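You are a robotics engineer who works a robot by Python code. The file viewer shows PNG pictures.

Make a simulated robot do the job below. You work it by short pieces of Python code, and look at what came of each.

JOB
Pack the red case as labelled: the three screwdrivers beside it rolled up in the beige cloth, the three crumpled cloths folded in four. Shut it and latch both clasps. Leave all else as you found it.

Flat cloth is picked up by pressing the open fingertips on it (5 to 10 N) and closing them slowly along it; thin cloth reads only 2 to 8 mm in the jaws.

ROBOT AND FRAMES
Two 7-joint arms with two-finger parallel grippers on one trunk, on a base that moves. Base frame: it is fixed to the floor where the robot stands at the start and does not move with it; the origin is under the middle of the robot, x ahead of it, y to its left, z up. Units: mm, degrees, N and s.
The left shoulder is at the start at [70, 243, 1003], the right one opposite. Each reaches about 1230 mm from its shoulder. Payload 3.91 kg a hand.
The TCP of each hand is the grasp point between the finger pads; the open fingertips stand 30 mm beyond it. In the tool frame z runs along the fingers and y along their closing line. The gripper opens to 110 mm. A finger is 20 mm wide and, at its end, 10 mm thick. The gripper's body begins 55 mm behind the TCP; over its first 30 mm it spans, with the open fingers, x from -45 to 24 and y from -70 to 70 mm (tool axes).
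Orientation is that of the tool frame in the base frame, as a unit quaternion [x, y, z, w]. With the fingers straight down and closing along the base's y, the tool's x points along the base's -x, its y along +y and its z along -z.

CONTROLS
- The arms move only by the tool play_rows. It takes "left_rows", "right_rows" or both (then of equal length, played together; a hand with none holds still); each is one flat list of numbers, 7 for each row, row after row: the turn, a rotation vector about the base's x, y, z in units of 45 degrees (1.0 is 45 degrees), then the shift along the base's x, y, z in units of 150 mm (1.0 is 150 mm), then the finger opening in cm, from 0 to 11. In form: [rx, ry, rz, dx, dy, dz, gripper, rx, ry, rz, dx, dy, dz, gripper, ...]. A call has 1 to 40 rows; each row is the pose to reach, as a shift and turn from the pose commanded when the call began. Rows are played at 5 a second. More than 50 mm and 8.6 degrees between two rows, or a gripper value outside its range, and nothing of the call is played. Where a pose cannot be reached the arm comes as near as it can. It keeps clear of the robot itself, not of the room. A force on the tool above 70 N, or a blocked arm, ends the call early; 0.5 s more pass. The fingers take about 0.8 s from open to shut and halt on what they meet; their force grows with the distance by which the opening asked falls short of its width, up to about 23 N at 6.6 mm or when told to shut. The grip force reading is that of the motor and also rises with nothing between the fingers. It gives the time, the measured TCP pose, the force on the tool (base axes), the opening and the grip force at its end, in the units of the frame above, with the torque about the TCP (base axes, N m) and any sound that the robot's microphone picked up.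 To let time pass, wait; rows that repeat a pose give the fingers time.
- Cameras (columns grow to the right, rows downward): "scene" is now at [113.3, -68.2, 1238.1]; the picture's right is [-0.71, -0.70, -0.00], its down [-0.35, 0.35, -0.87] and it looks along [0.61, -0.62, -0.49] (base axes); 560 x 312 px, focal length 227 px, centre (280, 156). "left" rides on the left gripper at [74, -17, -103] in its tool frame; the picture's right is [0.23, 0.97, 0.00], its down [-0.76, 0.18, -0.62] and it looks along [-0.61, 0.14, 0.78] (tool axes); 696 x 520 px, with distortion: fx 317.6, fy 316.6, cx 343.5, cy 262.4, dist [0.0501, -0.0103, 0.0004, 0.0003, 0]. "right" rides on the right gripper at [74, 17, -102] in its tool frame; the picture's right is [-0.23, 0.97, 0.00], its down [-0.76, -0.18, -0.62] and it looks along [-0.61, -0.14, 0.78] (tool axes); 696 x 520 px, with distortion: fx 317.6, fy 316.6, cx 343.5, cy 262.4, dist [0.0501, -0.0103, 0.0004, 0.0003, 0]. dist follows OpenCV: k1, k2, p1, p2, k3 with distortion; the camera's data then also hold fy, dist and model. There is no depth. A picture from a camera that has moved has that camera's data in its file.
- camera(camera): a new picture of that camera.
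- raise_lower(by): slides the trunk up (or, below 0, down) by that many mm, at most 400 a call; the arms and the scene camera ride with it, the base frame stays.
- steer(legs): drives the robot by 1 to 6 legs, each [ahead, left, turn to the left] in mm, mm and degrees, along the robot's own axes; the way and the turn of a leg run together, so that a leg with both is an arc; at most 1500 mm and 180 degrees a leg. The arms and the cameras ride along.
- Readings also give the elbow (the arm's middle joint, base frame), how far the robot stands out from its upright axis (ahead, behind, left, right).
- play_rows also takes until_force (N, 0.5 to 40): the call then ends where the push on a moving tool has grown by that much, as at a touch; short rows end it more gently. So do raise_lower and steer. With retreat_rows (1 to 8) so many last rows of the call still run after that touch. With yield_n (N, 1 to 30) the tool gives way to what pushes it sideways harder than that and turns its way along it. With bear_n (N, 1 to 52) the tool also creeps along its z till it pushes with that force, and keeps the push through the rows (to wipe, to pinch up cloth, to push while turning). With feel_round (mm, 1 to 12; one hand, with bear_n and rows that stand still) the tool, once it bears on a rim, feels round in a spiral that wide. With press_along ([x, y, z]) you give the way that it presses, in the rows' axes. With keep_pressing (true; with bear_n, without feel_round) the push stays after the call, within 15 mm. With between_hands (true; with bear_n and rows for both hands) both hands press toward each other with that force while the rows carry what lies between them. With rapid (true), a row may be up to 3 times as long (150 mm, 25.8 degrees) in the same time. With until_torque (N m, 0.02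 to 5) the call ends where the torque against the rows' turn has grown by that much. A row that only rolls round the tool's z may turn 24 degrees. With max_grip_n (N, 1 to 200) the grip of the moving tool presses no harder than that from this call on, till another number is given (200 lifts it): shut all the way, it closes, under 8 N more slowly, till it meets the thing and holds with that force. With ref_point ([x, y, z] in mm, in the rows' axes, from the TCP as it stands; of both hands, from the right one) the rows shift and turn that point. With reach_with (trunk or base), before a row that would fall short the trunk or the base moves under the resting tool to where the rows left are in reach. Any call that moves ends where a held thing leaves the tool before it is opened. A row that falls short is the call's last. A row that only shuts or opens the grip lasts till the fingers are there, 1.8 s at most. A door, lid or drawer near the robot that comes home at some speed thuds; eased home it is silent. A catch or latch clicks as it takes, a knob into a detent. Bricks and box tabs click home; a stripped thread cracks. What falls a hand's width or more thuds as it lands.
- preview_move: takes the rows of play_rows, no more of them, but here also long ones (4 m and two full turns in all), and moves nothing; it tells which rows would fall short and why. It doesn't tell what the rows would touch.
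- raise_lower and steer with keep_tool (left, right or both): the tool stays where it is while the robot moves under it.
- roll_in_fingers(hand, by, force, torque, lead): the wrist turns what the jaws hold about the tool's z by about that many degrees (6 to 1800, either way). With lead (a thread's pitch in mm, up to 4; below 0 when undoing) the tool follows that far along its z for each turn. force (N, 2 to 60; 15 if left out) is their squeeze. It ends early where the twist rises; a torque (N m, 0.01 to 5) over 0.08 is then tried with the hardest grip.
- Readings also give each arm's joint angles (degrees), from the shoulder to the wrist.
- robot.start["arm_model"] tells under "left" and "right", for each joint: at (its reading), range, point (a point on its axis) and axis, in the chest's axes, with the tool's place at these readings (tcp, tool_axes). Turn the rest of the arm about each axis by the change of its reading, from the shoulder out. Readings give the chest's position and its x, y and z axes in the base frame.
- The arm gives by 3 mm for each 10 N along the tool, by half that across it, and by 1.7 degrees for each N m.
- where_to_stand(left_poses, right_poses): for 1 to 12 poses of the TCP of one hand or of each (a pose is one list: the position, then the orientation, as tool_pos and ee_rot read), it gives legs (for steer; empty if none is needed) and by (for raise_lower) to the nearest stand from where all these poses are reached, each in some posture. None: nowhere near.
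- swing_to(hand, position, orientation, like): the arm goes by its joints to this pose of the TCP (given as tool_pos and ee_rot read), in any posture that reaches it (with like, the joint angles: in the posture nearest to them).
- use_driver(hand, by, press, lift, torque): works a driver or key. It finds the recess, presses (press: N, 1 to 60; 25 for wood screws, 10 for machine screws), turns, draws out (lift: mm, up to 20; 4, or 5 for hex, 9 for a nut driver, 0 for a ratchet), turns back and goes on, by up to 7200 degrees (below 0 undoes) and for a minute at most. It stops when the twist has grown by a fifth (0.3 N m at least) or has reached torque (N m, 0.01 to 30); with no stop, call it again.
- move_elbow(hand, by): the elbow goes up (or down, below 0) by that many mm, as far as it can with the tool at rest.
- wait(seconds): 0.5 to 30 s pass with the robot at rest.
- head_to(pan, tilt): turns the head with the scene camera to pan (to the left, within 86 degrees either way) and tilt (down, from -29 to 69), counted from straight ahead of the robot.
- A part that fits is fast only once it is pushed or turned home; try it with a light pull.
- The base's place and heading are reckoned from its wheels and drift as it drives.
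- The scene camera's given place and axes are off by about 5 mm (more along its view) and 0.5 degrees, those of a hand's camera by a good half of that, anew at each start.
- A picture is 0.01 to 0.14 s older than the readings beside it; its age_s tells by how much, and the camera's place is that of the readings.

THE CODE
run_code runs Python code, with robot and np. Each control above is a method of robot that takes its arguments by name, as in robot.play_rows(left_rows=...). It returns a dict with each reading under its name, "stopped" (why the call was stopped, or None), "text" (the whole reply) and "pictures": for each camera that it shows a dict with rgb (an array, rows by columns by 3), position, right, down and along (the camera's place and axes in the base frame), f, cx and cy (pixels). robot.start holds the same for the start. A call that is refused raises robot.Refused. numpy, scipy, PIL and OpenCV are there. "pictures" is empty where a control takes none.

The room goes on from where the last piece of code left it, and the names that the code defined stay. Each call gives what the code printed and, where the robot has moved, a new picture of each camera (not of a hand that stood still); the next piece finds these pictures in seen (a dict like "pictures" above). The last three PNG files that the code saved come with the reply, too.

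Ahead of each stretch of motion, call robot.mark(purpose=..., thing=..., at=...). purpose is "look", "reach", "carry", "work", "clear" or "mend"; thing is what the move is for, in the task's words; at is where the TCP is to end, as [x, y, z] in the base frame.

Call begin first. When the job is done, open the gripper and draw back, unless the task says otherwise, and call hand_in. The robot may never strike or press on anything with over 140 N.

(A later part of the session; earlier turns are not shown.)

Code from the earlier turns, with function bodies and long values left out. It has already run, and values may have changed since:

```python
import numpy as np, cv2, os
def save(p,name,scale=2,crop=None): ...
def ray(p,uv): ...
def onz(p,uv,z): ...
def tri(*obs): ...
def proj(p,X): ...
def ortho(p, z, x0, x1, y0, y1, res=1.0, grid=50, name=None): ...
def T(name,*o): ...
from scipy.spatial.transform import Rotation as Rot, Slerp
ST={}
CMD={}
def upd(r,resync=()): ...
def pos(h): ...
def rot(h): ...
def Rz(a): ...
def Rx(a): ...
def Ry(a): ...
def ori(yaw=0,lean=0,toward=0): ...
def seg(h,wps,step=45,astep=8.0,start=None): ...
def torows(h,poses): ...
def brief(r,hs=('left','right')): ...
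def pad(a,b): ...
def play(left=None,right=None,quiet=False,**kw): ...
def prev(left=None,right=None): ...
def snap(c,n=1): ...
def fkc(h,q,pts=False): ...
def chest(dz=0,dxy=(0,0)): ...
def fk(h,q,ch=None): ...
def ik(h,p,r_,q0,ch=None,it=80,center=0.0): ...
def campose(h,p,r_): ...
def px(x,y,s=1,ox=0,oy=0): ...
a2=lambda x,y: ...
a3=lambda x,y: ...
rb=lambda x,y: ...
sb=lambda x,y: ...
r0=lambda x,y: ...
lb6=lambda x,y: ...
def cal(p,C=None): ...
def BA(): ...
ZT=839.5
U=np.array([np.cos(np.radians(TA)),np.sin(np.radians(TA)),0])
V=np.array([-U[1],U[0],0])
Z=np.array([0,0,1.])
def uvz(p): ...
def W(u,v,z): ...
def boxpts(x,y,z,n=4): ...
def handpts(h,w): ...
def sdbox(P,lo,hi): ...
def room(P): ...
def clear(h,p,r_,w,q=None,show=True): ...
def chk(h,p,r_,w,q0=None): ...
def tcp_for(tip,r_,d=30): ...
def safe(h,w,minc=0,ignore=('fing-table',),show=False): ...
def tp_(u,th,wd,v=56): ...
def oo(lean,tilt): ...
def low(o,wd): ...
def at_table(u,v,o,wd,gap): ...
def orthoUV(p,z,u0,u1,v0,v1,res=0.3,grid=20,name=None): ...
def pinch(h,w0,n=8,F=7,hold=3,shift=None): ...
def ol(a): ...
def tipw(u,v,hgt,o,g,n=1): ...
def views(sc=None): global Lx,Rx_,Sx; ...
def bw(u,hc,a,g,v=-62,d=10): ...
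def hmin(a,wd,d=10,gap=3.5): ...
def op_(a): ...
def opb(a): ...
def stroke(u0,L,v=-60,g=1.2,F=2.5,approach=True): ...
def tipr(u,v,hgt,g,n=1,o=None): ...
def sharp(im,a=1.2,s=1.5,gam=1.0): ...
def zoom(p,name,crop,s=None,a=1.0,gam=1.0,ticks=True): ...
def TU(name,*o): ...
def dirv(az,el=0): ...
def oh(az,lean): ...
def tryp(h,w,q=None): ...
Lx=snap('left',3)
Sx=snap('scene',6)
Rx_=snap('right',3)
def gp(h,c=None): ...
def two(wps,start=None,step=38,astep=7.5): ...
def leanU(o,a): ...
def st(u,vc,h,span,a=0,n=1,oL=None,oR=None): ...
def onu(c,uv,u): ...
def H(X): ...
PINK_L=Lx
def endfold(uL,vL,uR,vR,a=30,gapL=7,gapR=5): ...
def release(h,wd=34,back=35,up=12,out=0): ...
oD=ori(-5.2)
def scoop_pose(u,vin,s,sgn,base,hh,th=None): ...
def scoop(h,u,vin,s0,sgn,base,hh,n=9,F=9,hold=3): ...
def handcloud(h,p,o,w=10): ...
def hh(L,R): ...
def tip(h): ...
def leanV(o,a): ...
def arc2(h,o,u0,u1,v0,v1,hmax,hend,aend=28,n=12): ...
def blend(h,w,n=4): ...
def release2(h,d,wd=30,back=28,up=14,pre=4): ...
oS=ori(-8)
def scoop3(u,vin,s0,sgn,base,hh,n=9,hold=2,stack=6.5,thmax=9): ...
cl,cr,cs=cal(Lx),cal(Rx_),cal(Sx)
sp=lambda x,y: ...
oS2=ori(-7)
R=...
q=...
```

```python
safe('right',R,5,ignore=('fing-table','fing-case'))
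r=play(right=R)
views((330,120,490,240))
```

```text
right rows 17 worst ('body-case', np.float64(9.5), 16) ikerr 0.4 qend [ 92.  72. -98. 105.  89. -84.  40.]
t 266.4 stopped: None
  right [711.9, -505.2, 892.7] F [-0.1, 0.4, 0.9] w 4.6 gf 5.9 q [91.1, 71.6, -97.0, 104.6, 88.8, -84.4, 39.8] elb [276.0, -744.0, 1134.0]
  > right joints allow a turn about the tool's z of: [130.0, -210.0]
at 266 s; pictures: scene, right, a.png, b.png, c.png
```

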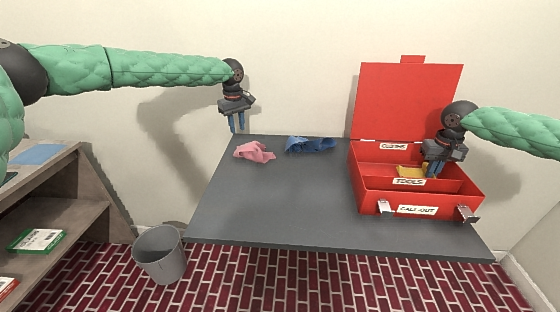

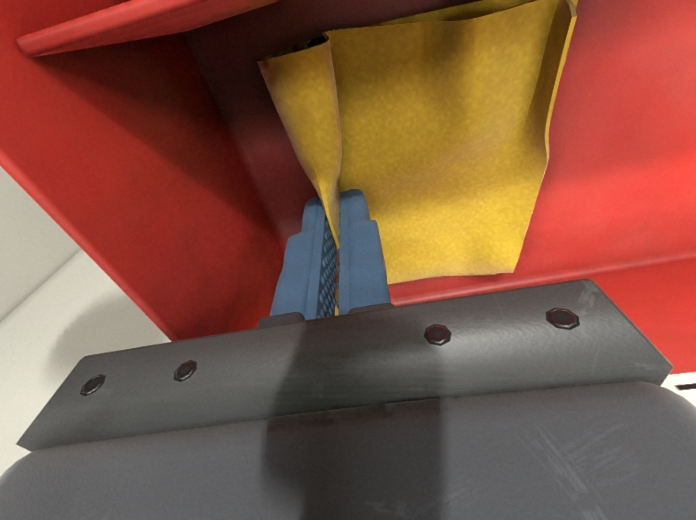

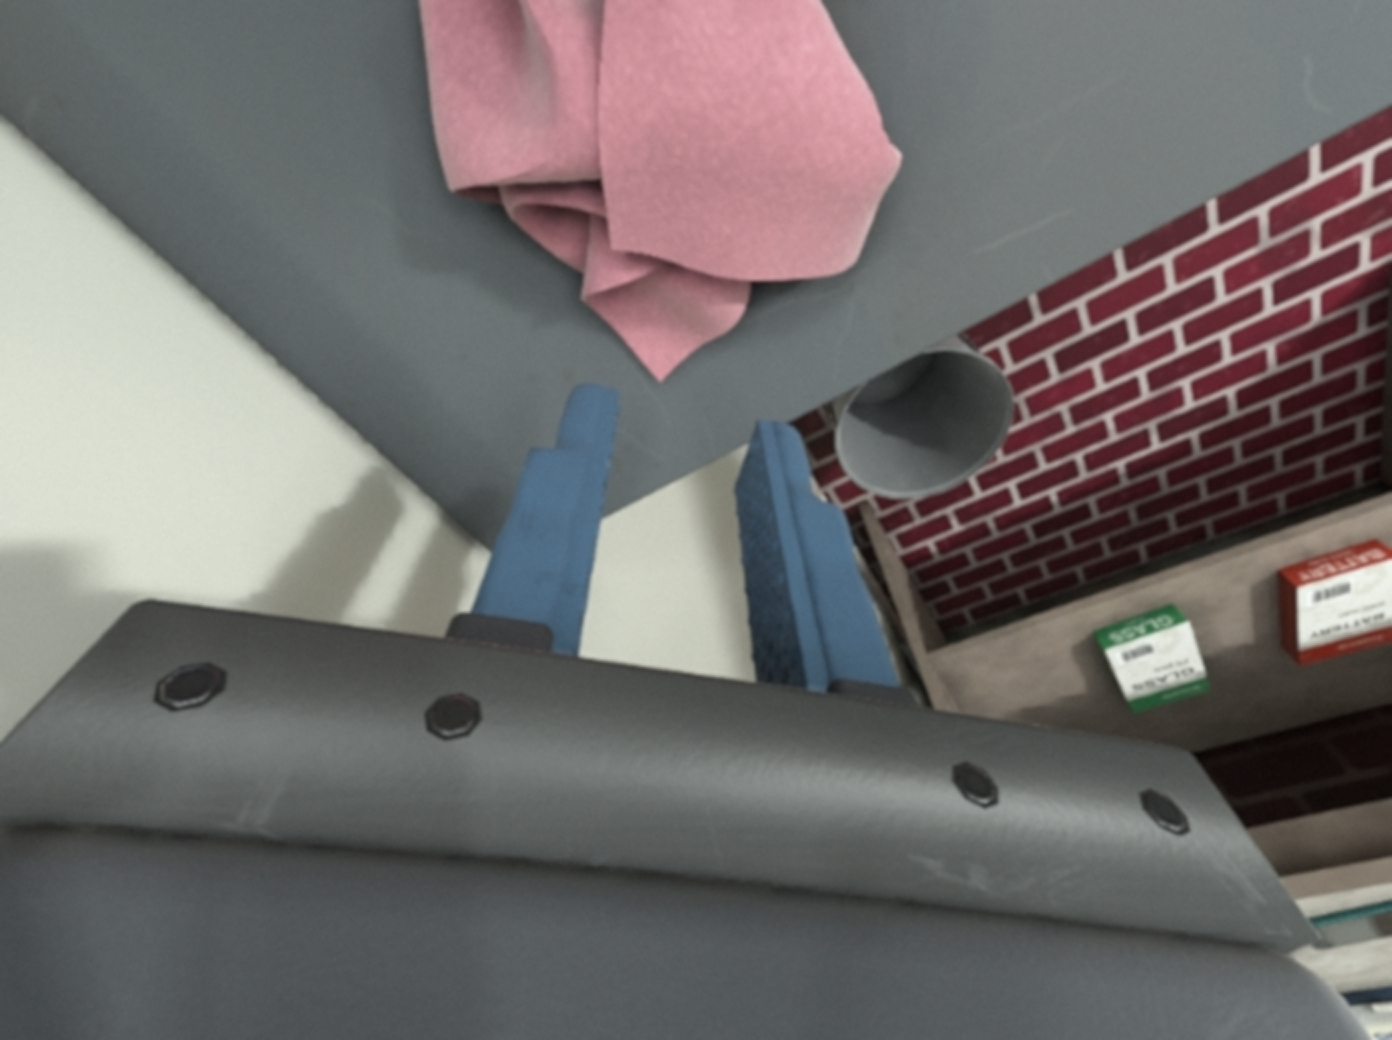

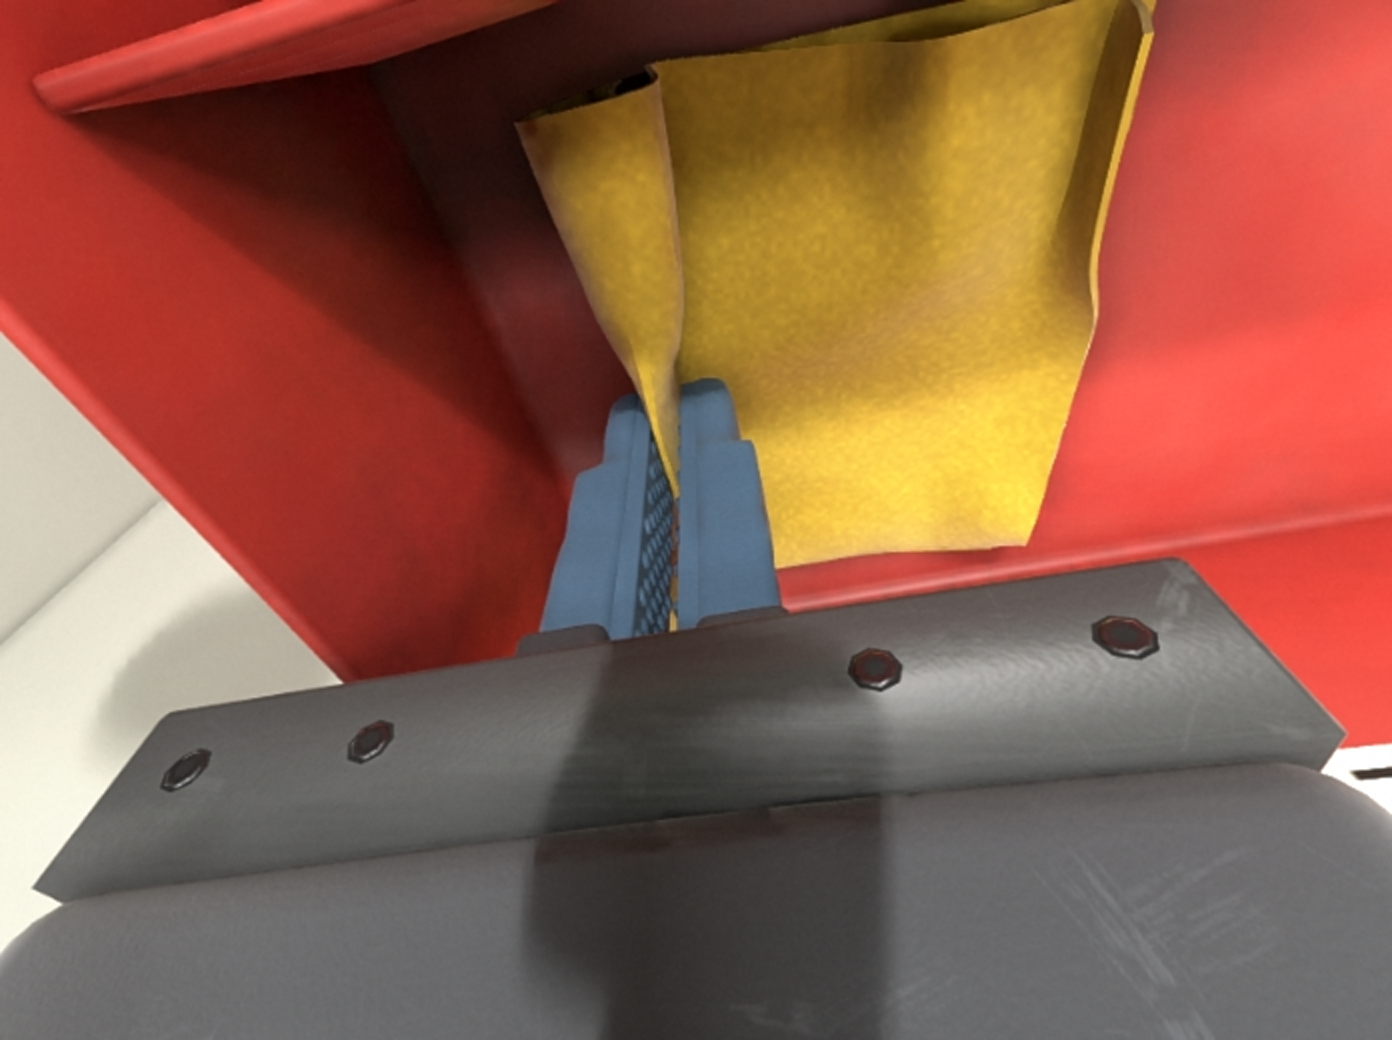

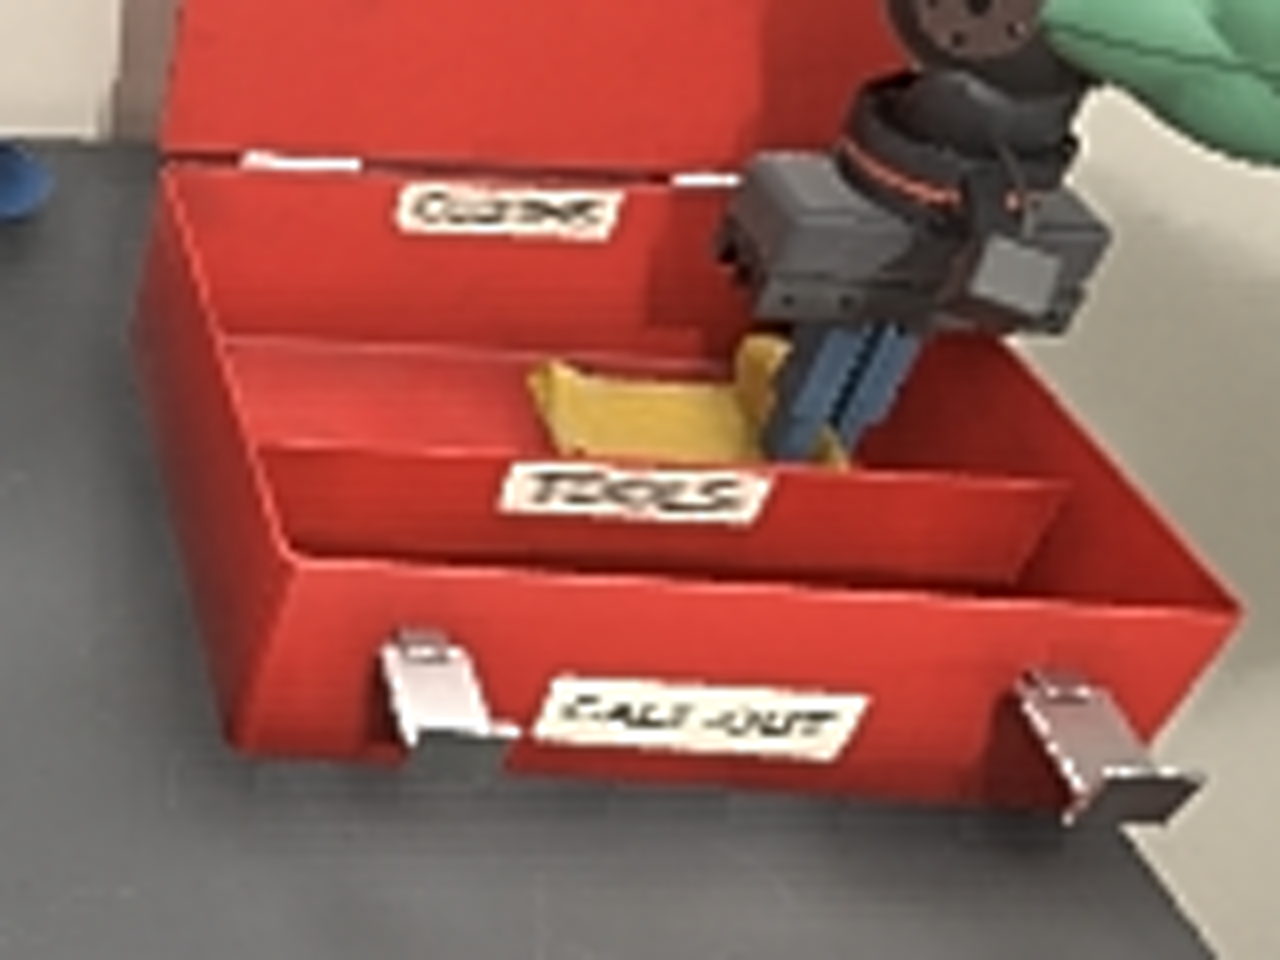

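```python
R=seg('right',[tipw(755,-438,26,oS2,2.6,3),tipw(755,-438,80,oS2,2.6,2),tipw(725,-415,150,oS2,3.0,2),tipw(690,-370,215,oD,3.4,2)])
safe('right',R,5,ignore=('fing-table','fing-case'))
robot.mark(purpose='clear',thing='yellow cloth',at=list(R[-1][0]))
r=play(right=R)
views((330,120,490,240))
cl,cr,cs=cal(Lx),cal(Rx_),cal(Sx)
orthoUV(cr,ZT+12,580,860,-500,-170,0.3,20,'a.png')
```

```text
right rows 9 worst ('body-case', np.float64(9.833333333333371), 0) ikerr 0.0 qend [ 103.   71.  -90.  114.   99. -100.   49.]
t 270.1 stopped: None
  right [654.3, -430.2, 1082.2] F [0.4, 0.2, 0.4] w 34.0 gf 0.1 q [103.5, 71.1, -90.5, 114.2, 99.0, -99.7, 48.8] elb [275.0, -742.0, 1185.0]
  > right joints allow a turn about the tool's z of: [120.0, -220.0]
at 270 s; pictures: scene, right, b.png, c.png, a.png
```

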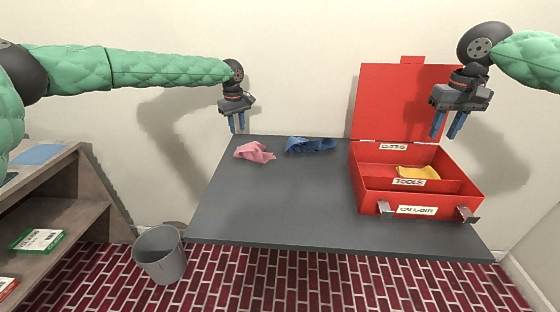

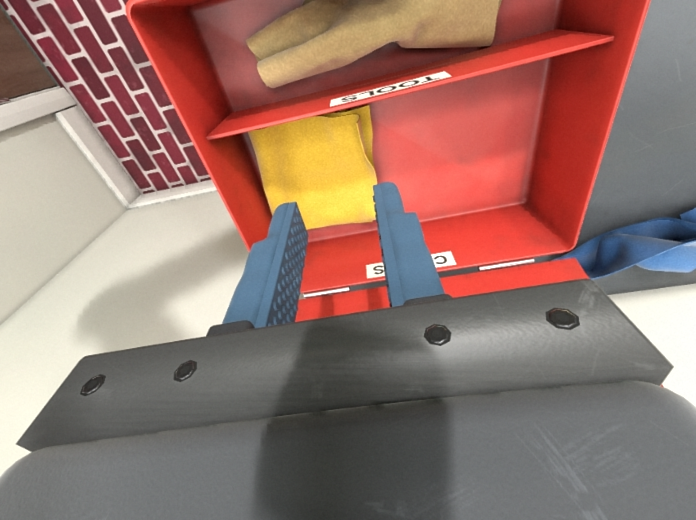

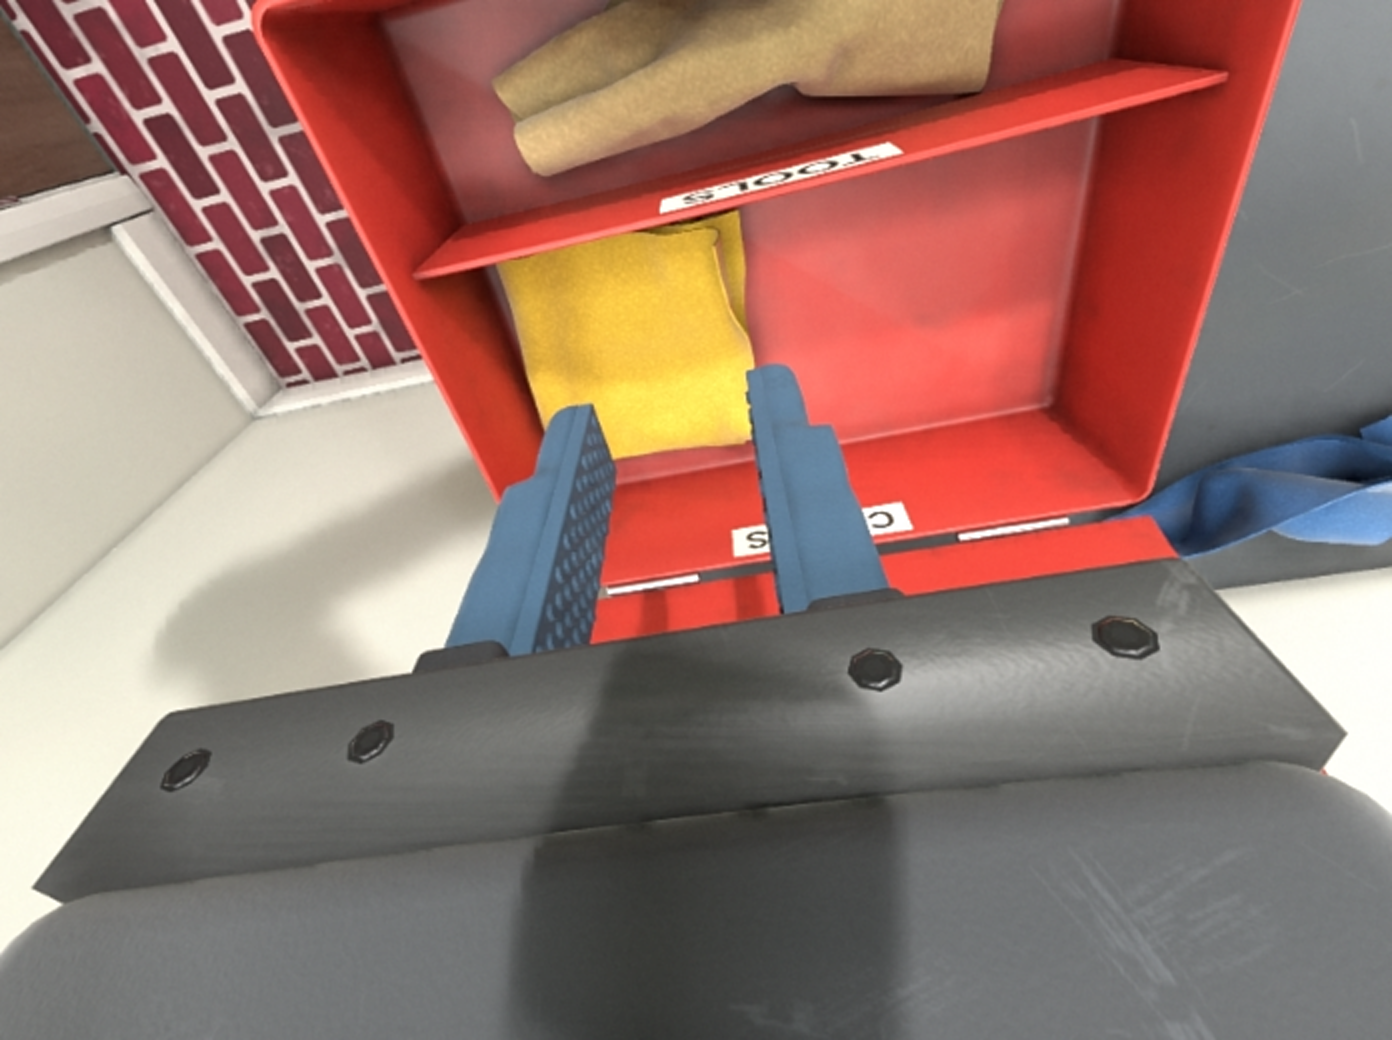

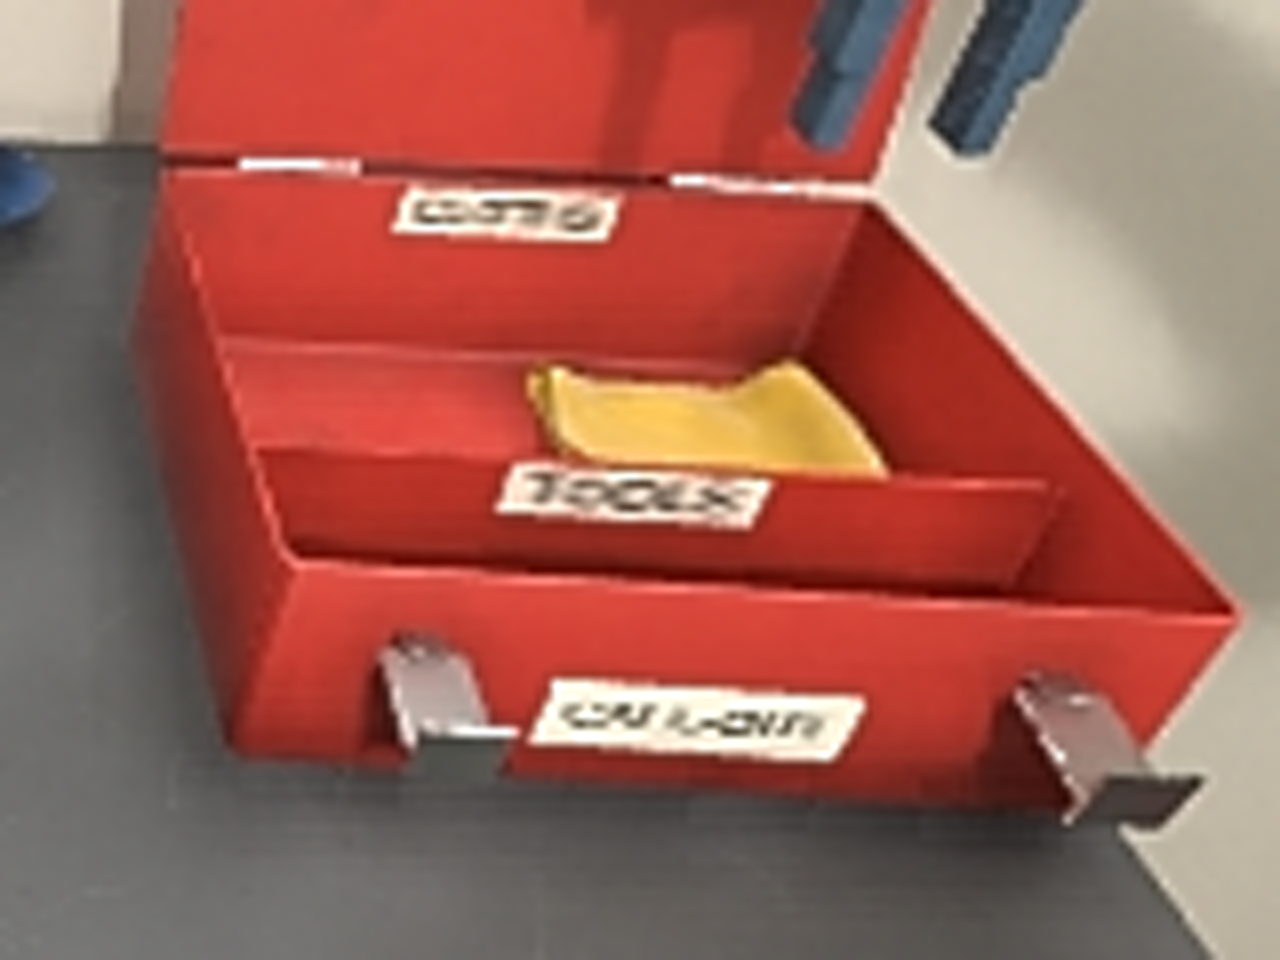

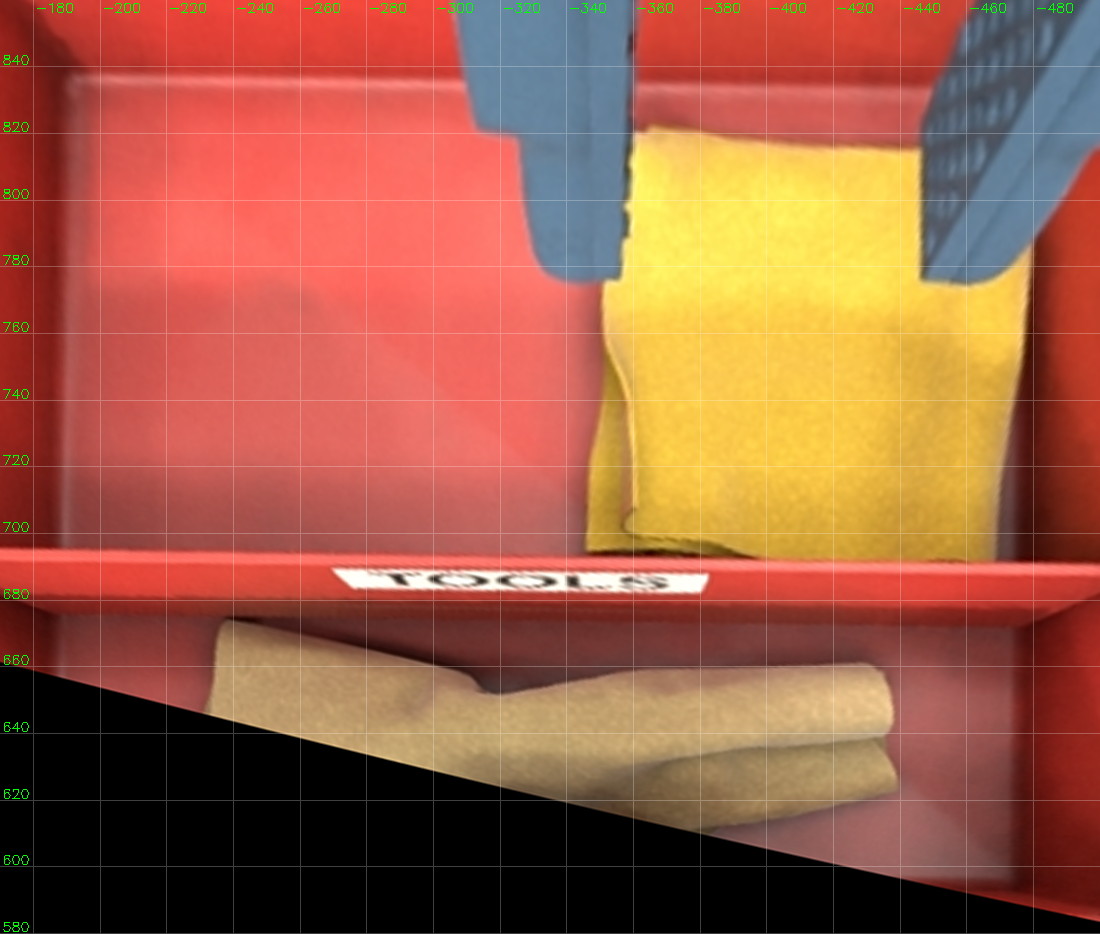

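```python
PL3=snap('left',6)
zoom(PL3,'a.png',(240,70,420,210),a=1.5,gam=1.2)
zoom(PINK_L,'b.png',(70,170,210,280),a=1.5,gam=1.2)
TU('corner',(cal(PL3),(330,190)),(cal(PINK_L),(119,262)))
TU('fold far',(cal(PL3),(291,149)),(cal(PINK_L),(90,209)))
TU('flap corner',(cal(PL3),(306,124)),(cal(PINK_L),(104,197)))
TU('left edge',(cal(PL3),(374,141)),(cal(PINK_L),(175,247)))
orthoUV(cal(PL3),ZT+2,850,960,180,290,0.12,10,'c.png')
```

```text
corner uvh [920.6 252.7   3. ] [0.2, 0.2]
fold far uvh [921.9 211.2  17.3] [0.1, 0.1]
flap corner uvh [901.4 201.5  34.4] [0.2, 0.2]
left edge uvh [876.7 239.1   8.8] [1.8, 1.8]
at 270 s; pictures: a.png, b.png, c.png
```

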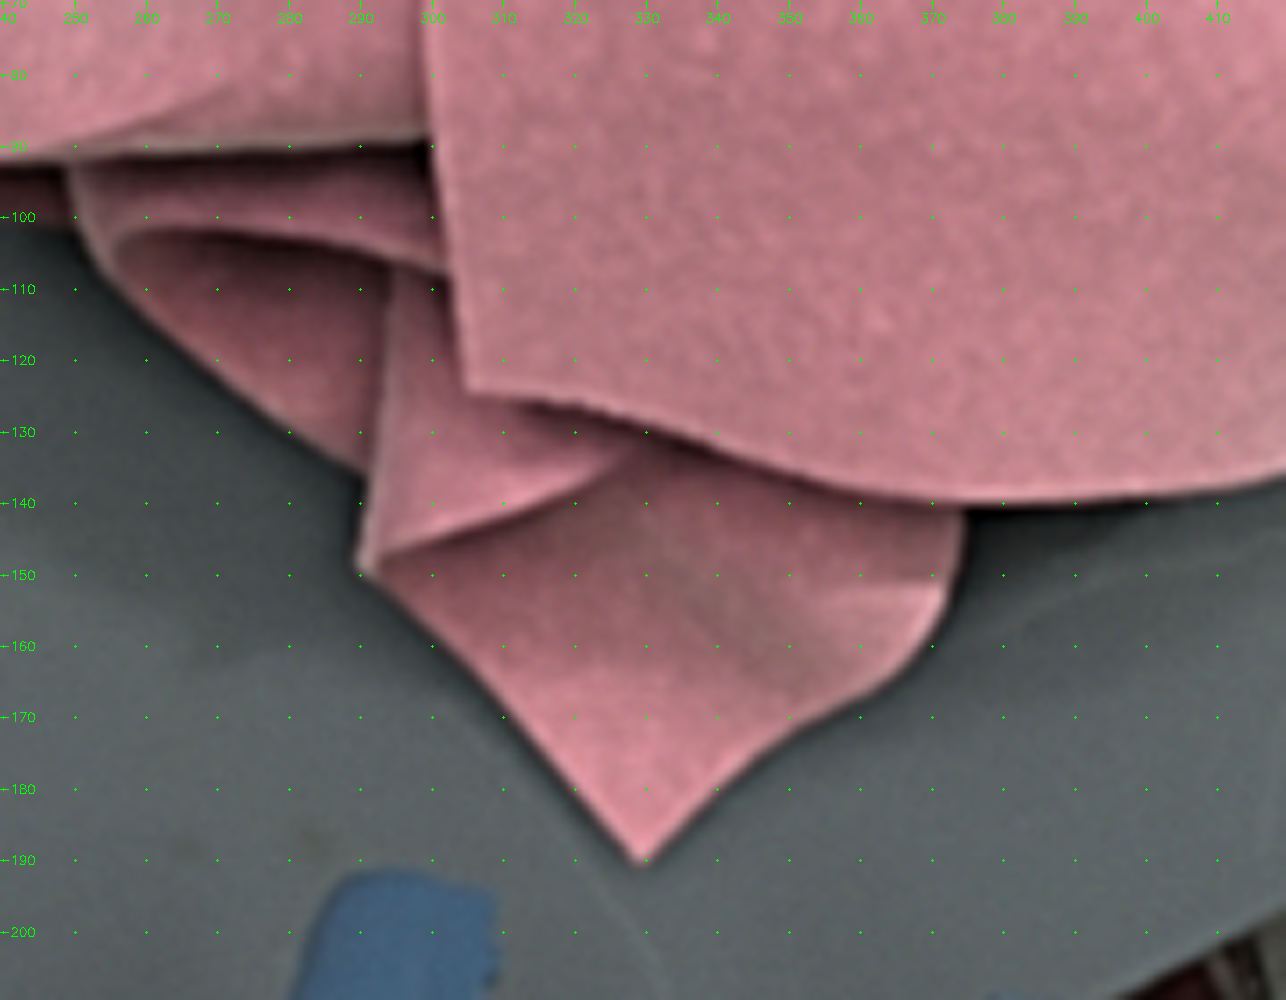

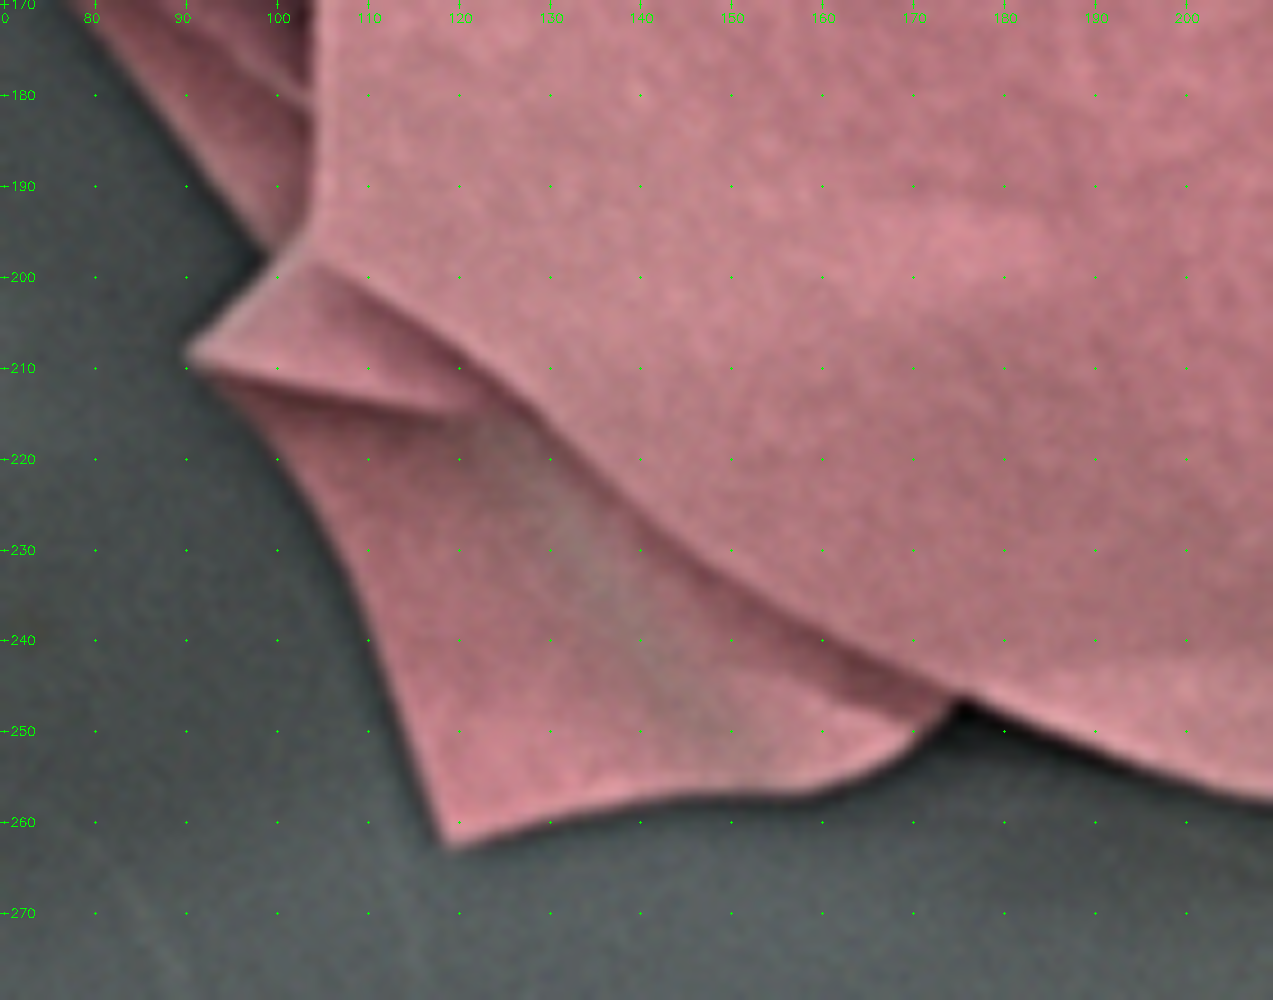

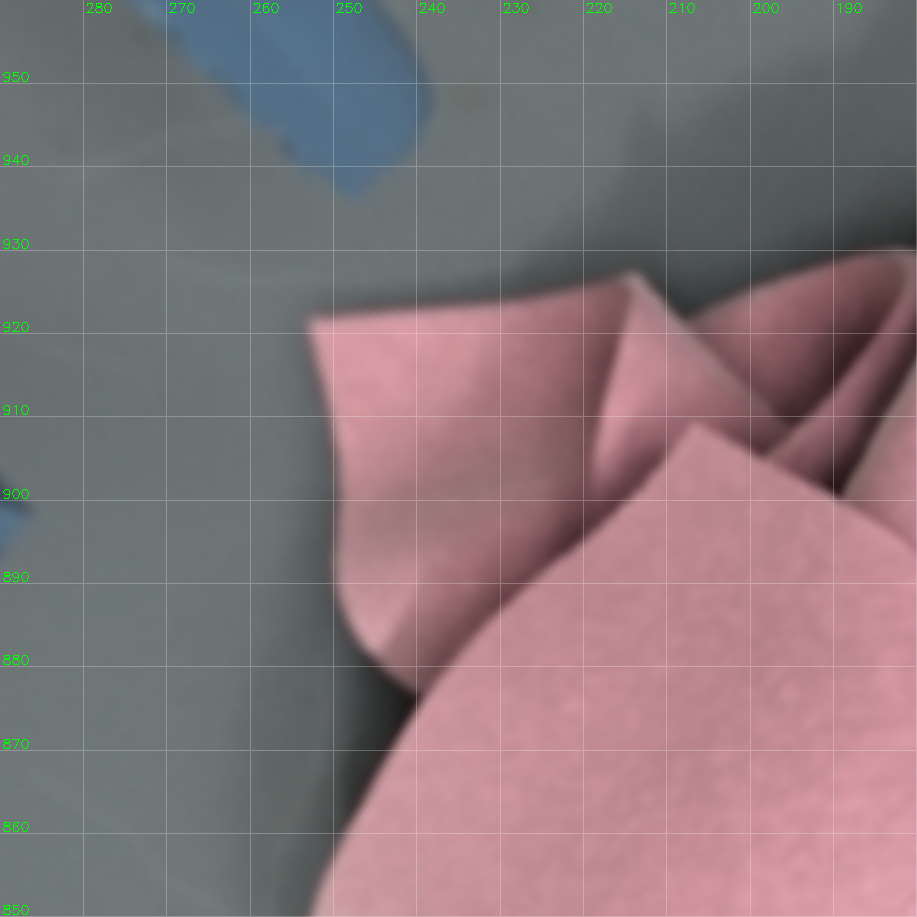

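```python
def scp(P,d,s,base,hh,stack,thmax=8):
    """P (u,v): the inner finger's inner edge; d: unit vector (base) from the outer finger to the inner one"""
    th=min(thmax,np.degrees(np.arctan(stack/(s+10))))
    o=Rot.from_rotvec(np.cross(d,Z)*np.radians(th))*base
    y=o.apply([0,1,0]);y=y*np.sign(y@d)
    return (W(P[0],P[1],ZT+hh)-y*s/2-o.apply([0,0,30]),o,s/10)
def scoopg(P,d,s0,base,hh,stack,n=8,hold=3):
    ss=list(np.linspace(s0,9,n)[1:])+[0,0]
    return [scp(P,d,s0,base,hh,stack)]*hold+[scp(P,d,s,base,hh,stack) for s in ss]
d=-(U+V)/2**.5
Pin=np.array([921,253])-24/2**.5
oP=ori(-50.2)
w=scoopg(Pin,d,31,oP,5,1.5,n=6)
p,o,g=w[0];print(H(p+o.apply([0,-15.5,30])),H(p+o.apply([0,25.5,30])),H(p+o.apply([0,15.5,30])))
L=seg('left',[(p+Z*45,o,g),(p,o,g,3)])
oH=oh(88,80)
R=seg('right',[tipw(670,-250,270,ori(25,25,60),4),tipw(670,-80,275,oH,6.0)])
print(len(L),len(R),hh(L,R));safe('left',L+w,10);safe('right',R,20)
prev(L,R)
```

```text
[904. 236.   5.] [933.  265.    3.5] [925.9 257.9   3.9]
15 15 (330, 14)
left rows 25 worst ('body-wall', np.float64(36.41265854638084), 11) ikerr 0.2 qend [  95.   29. -106.   73.  106.  -79.   -9.]
right rows 15 worst ('cam-case', np.float64(91.6427522114052), 14) ikerr 0.0 qend [ 72.  66. -66. 119. 149. -41. -62.]
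every row is in reach
at 270 s; pictures: scene
```

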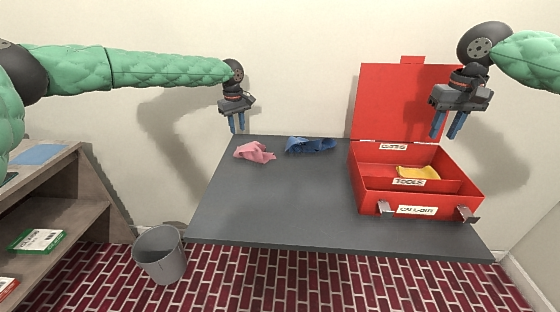

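```python
robot.mark(purpose='reach',thing='pink cloth',at=list(p))
r=play(L,R)
PL4=snap('left',2)
r=play(left=w,bear_n=7)
print(tip('left'))
views((210,110,300,180));zoom(PL4,'b.png',(220,90,470,330),a=1.3);zoom(Lx,'a.png',(220,90,470,330),a=1.3)
```

```text
t 273.6 stopped: None
  left [932.9, 163.0, 872.9] F [0.2, -0.3, 1.6] w 30.0 gf 0.0 q [95.9, 29.2, -108.7, 74.4, 101.3, -76.4, -7.6] elb [558.0, 475.0, 1174.0]
  right [659.4, -170.2, 1117.9] F [-0.2, -0.2, 0.5] w 60.1 gf 0.0 q [71.0, 65.3, -65.7, 119.0, 148.9, -40.9, -62.8] elb [318.0, -720.0, 1067.0]
  > left joints allow a turn about the tool's z of: [160.0, -180.0]
  > right joints allow a turn about the tool's z of: [240.0, -140.0]
t 275.8 stopped: None
  left [923.8, 155.0, 872.1] F [0.7, 1.3, 5.5] w 1.7 gf 22.7 q [94.3, 29.2, -106.4, 73.1, 105.6, -78.7, -9.4] elb [559.0, 475.1, 1162.0]
  > left joints allow a turn about the tool's z of: [160.0, -190.0]
[903.1 235.3   2.9]
at 276 s; pictures: scene, right, left, c.png, b.png, a.png
```

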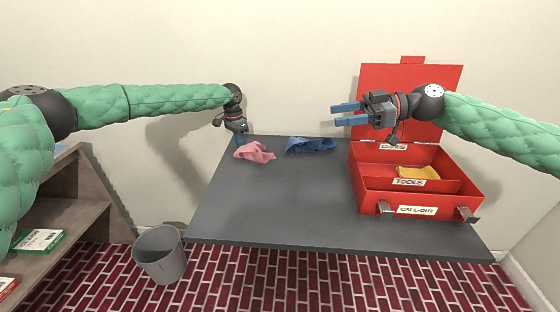

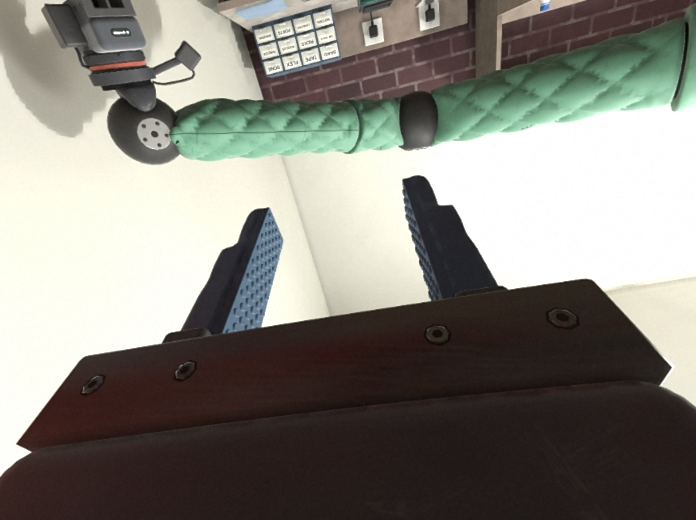

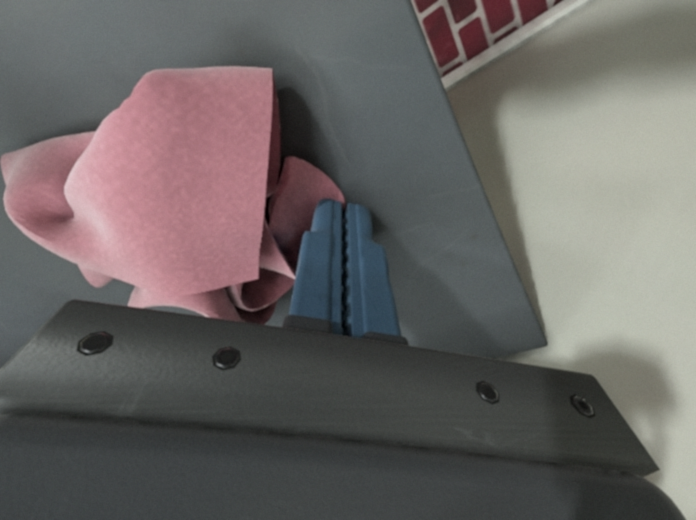

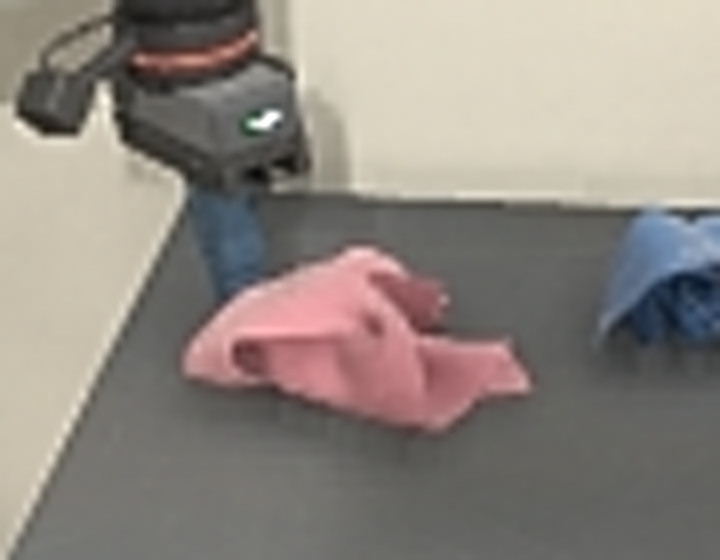

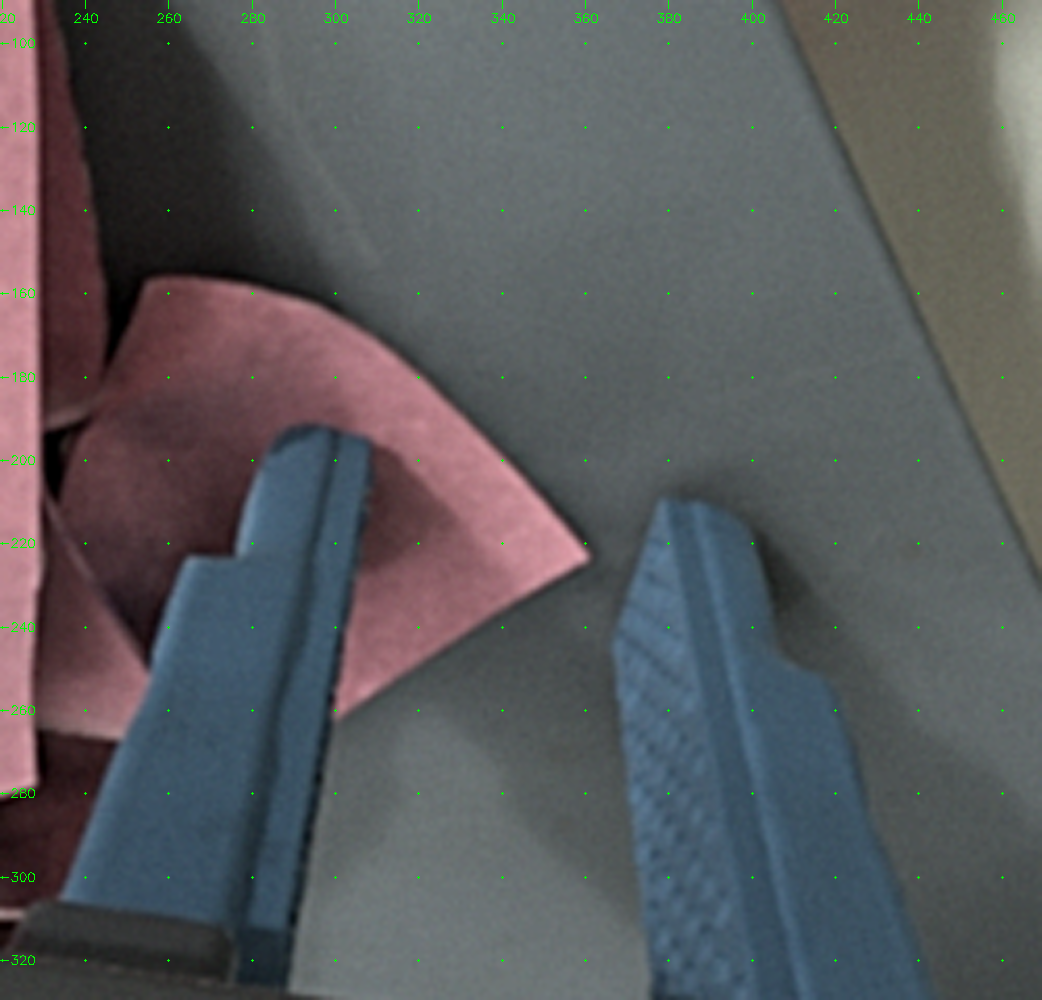

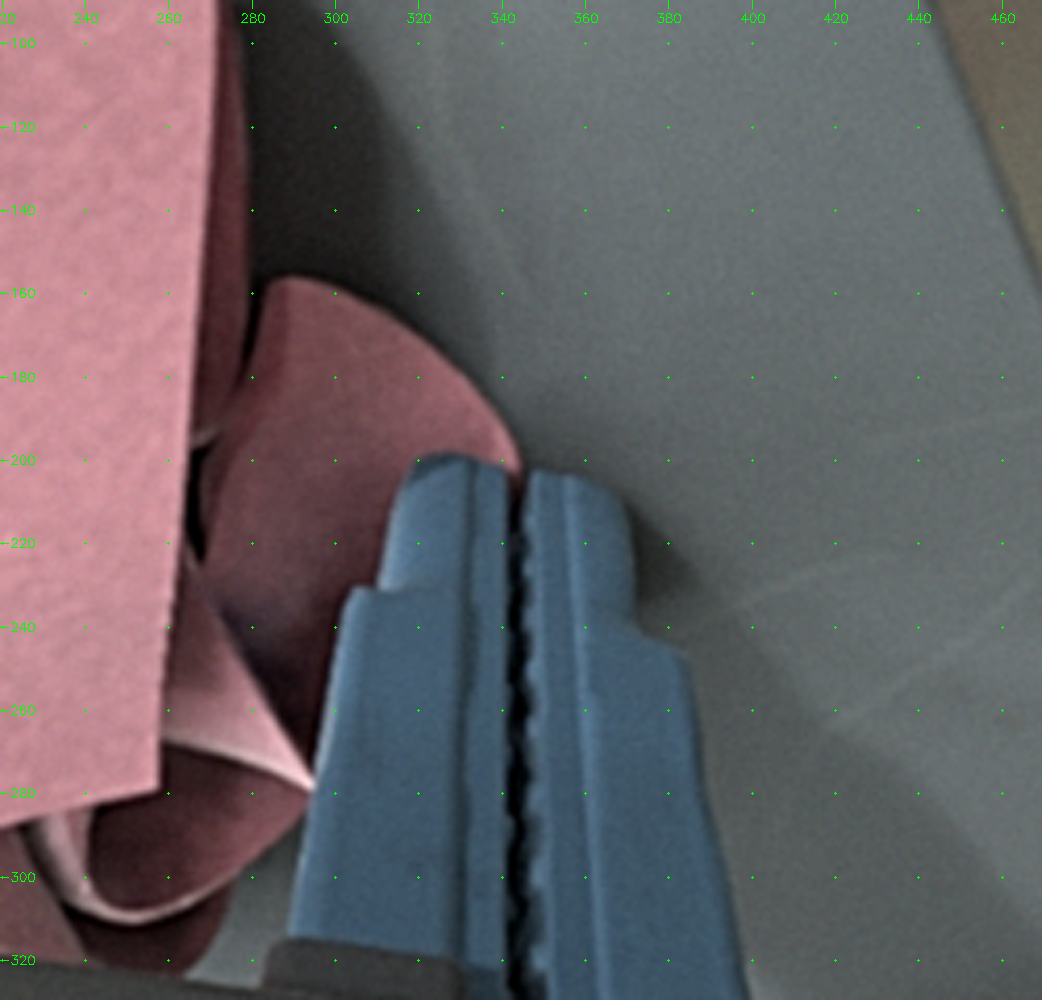

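```python
L=seg('left',[tipw(895,228,40,ori(-52),0,2),tipw(850,200,200,ori(-65),0,5),tipw(770,175,380,ori(-82),0,6),tipw(715,170,470,ori(-92),0,4)])
safe('left',L,10)
robot.mark(purpose='carry',thing='pink cloth',at=list(L[-1][0]))
r=play(L)
views((180,0,330,160))
```

```text
left rows 17 worst ('body-wall', np.float64(48.84313364718264), 0) ikerr 0.0 qend [ 123.   33.  -92.   92.  118. -104.  -30.]
t 278.7 stopped: stopped in row 12 (left hand): the held thing left the tool; the commanded pose is now the measured one
  left [801.5, 108.5, 1202.7] F [-0.2, -0.3, -0.2] w 0.0 gf 17.4 q [115.1, 32.9, -98.6, 90.4, 110.9, -95.1, -20.7] elb [501.0, 506.0, 1333.0]
  > left joints allow a turn about the tool's z of: [150.0, -210.0]
  > stopped in row 12 (left hand): the held thing left the tool; the commanded pose is now the measured one
at 279 s; pictures: scene, left, a.png, b.png, c.png
```

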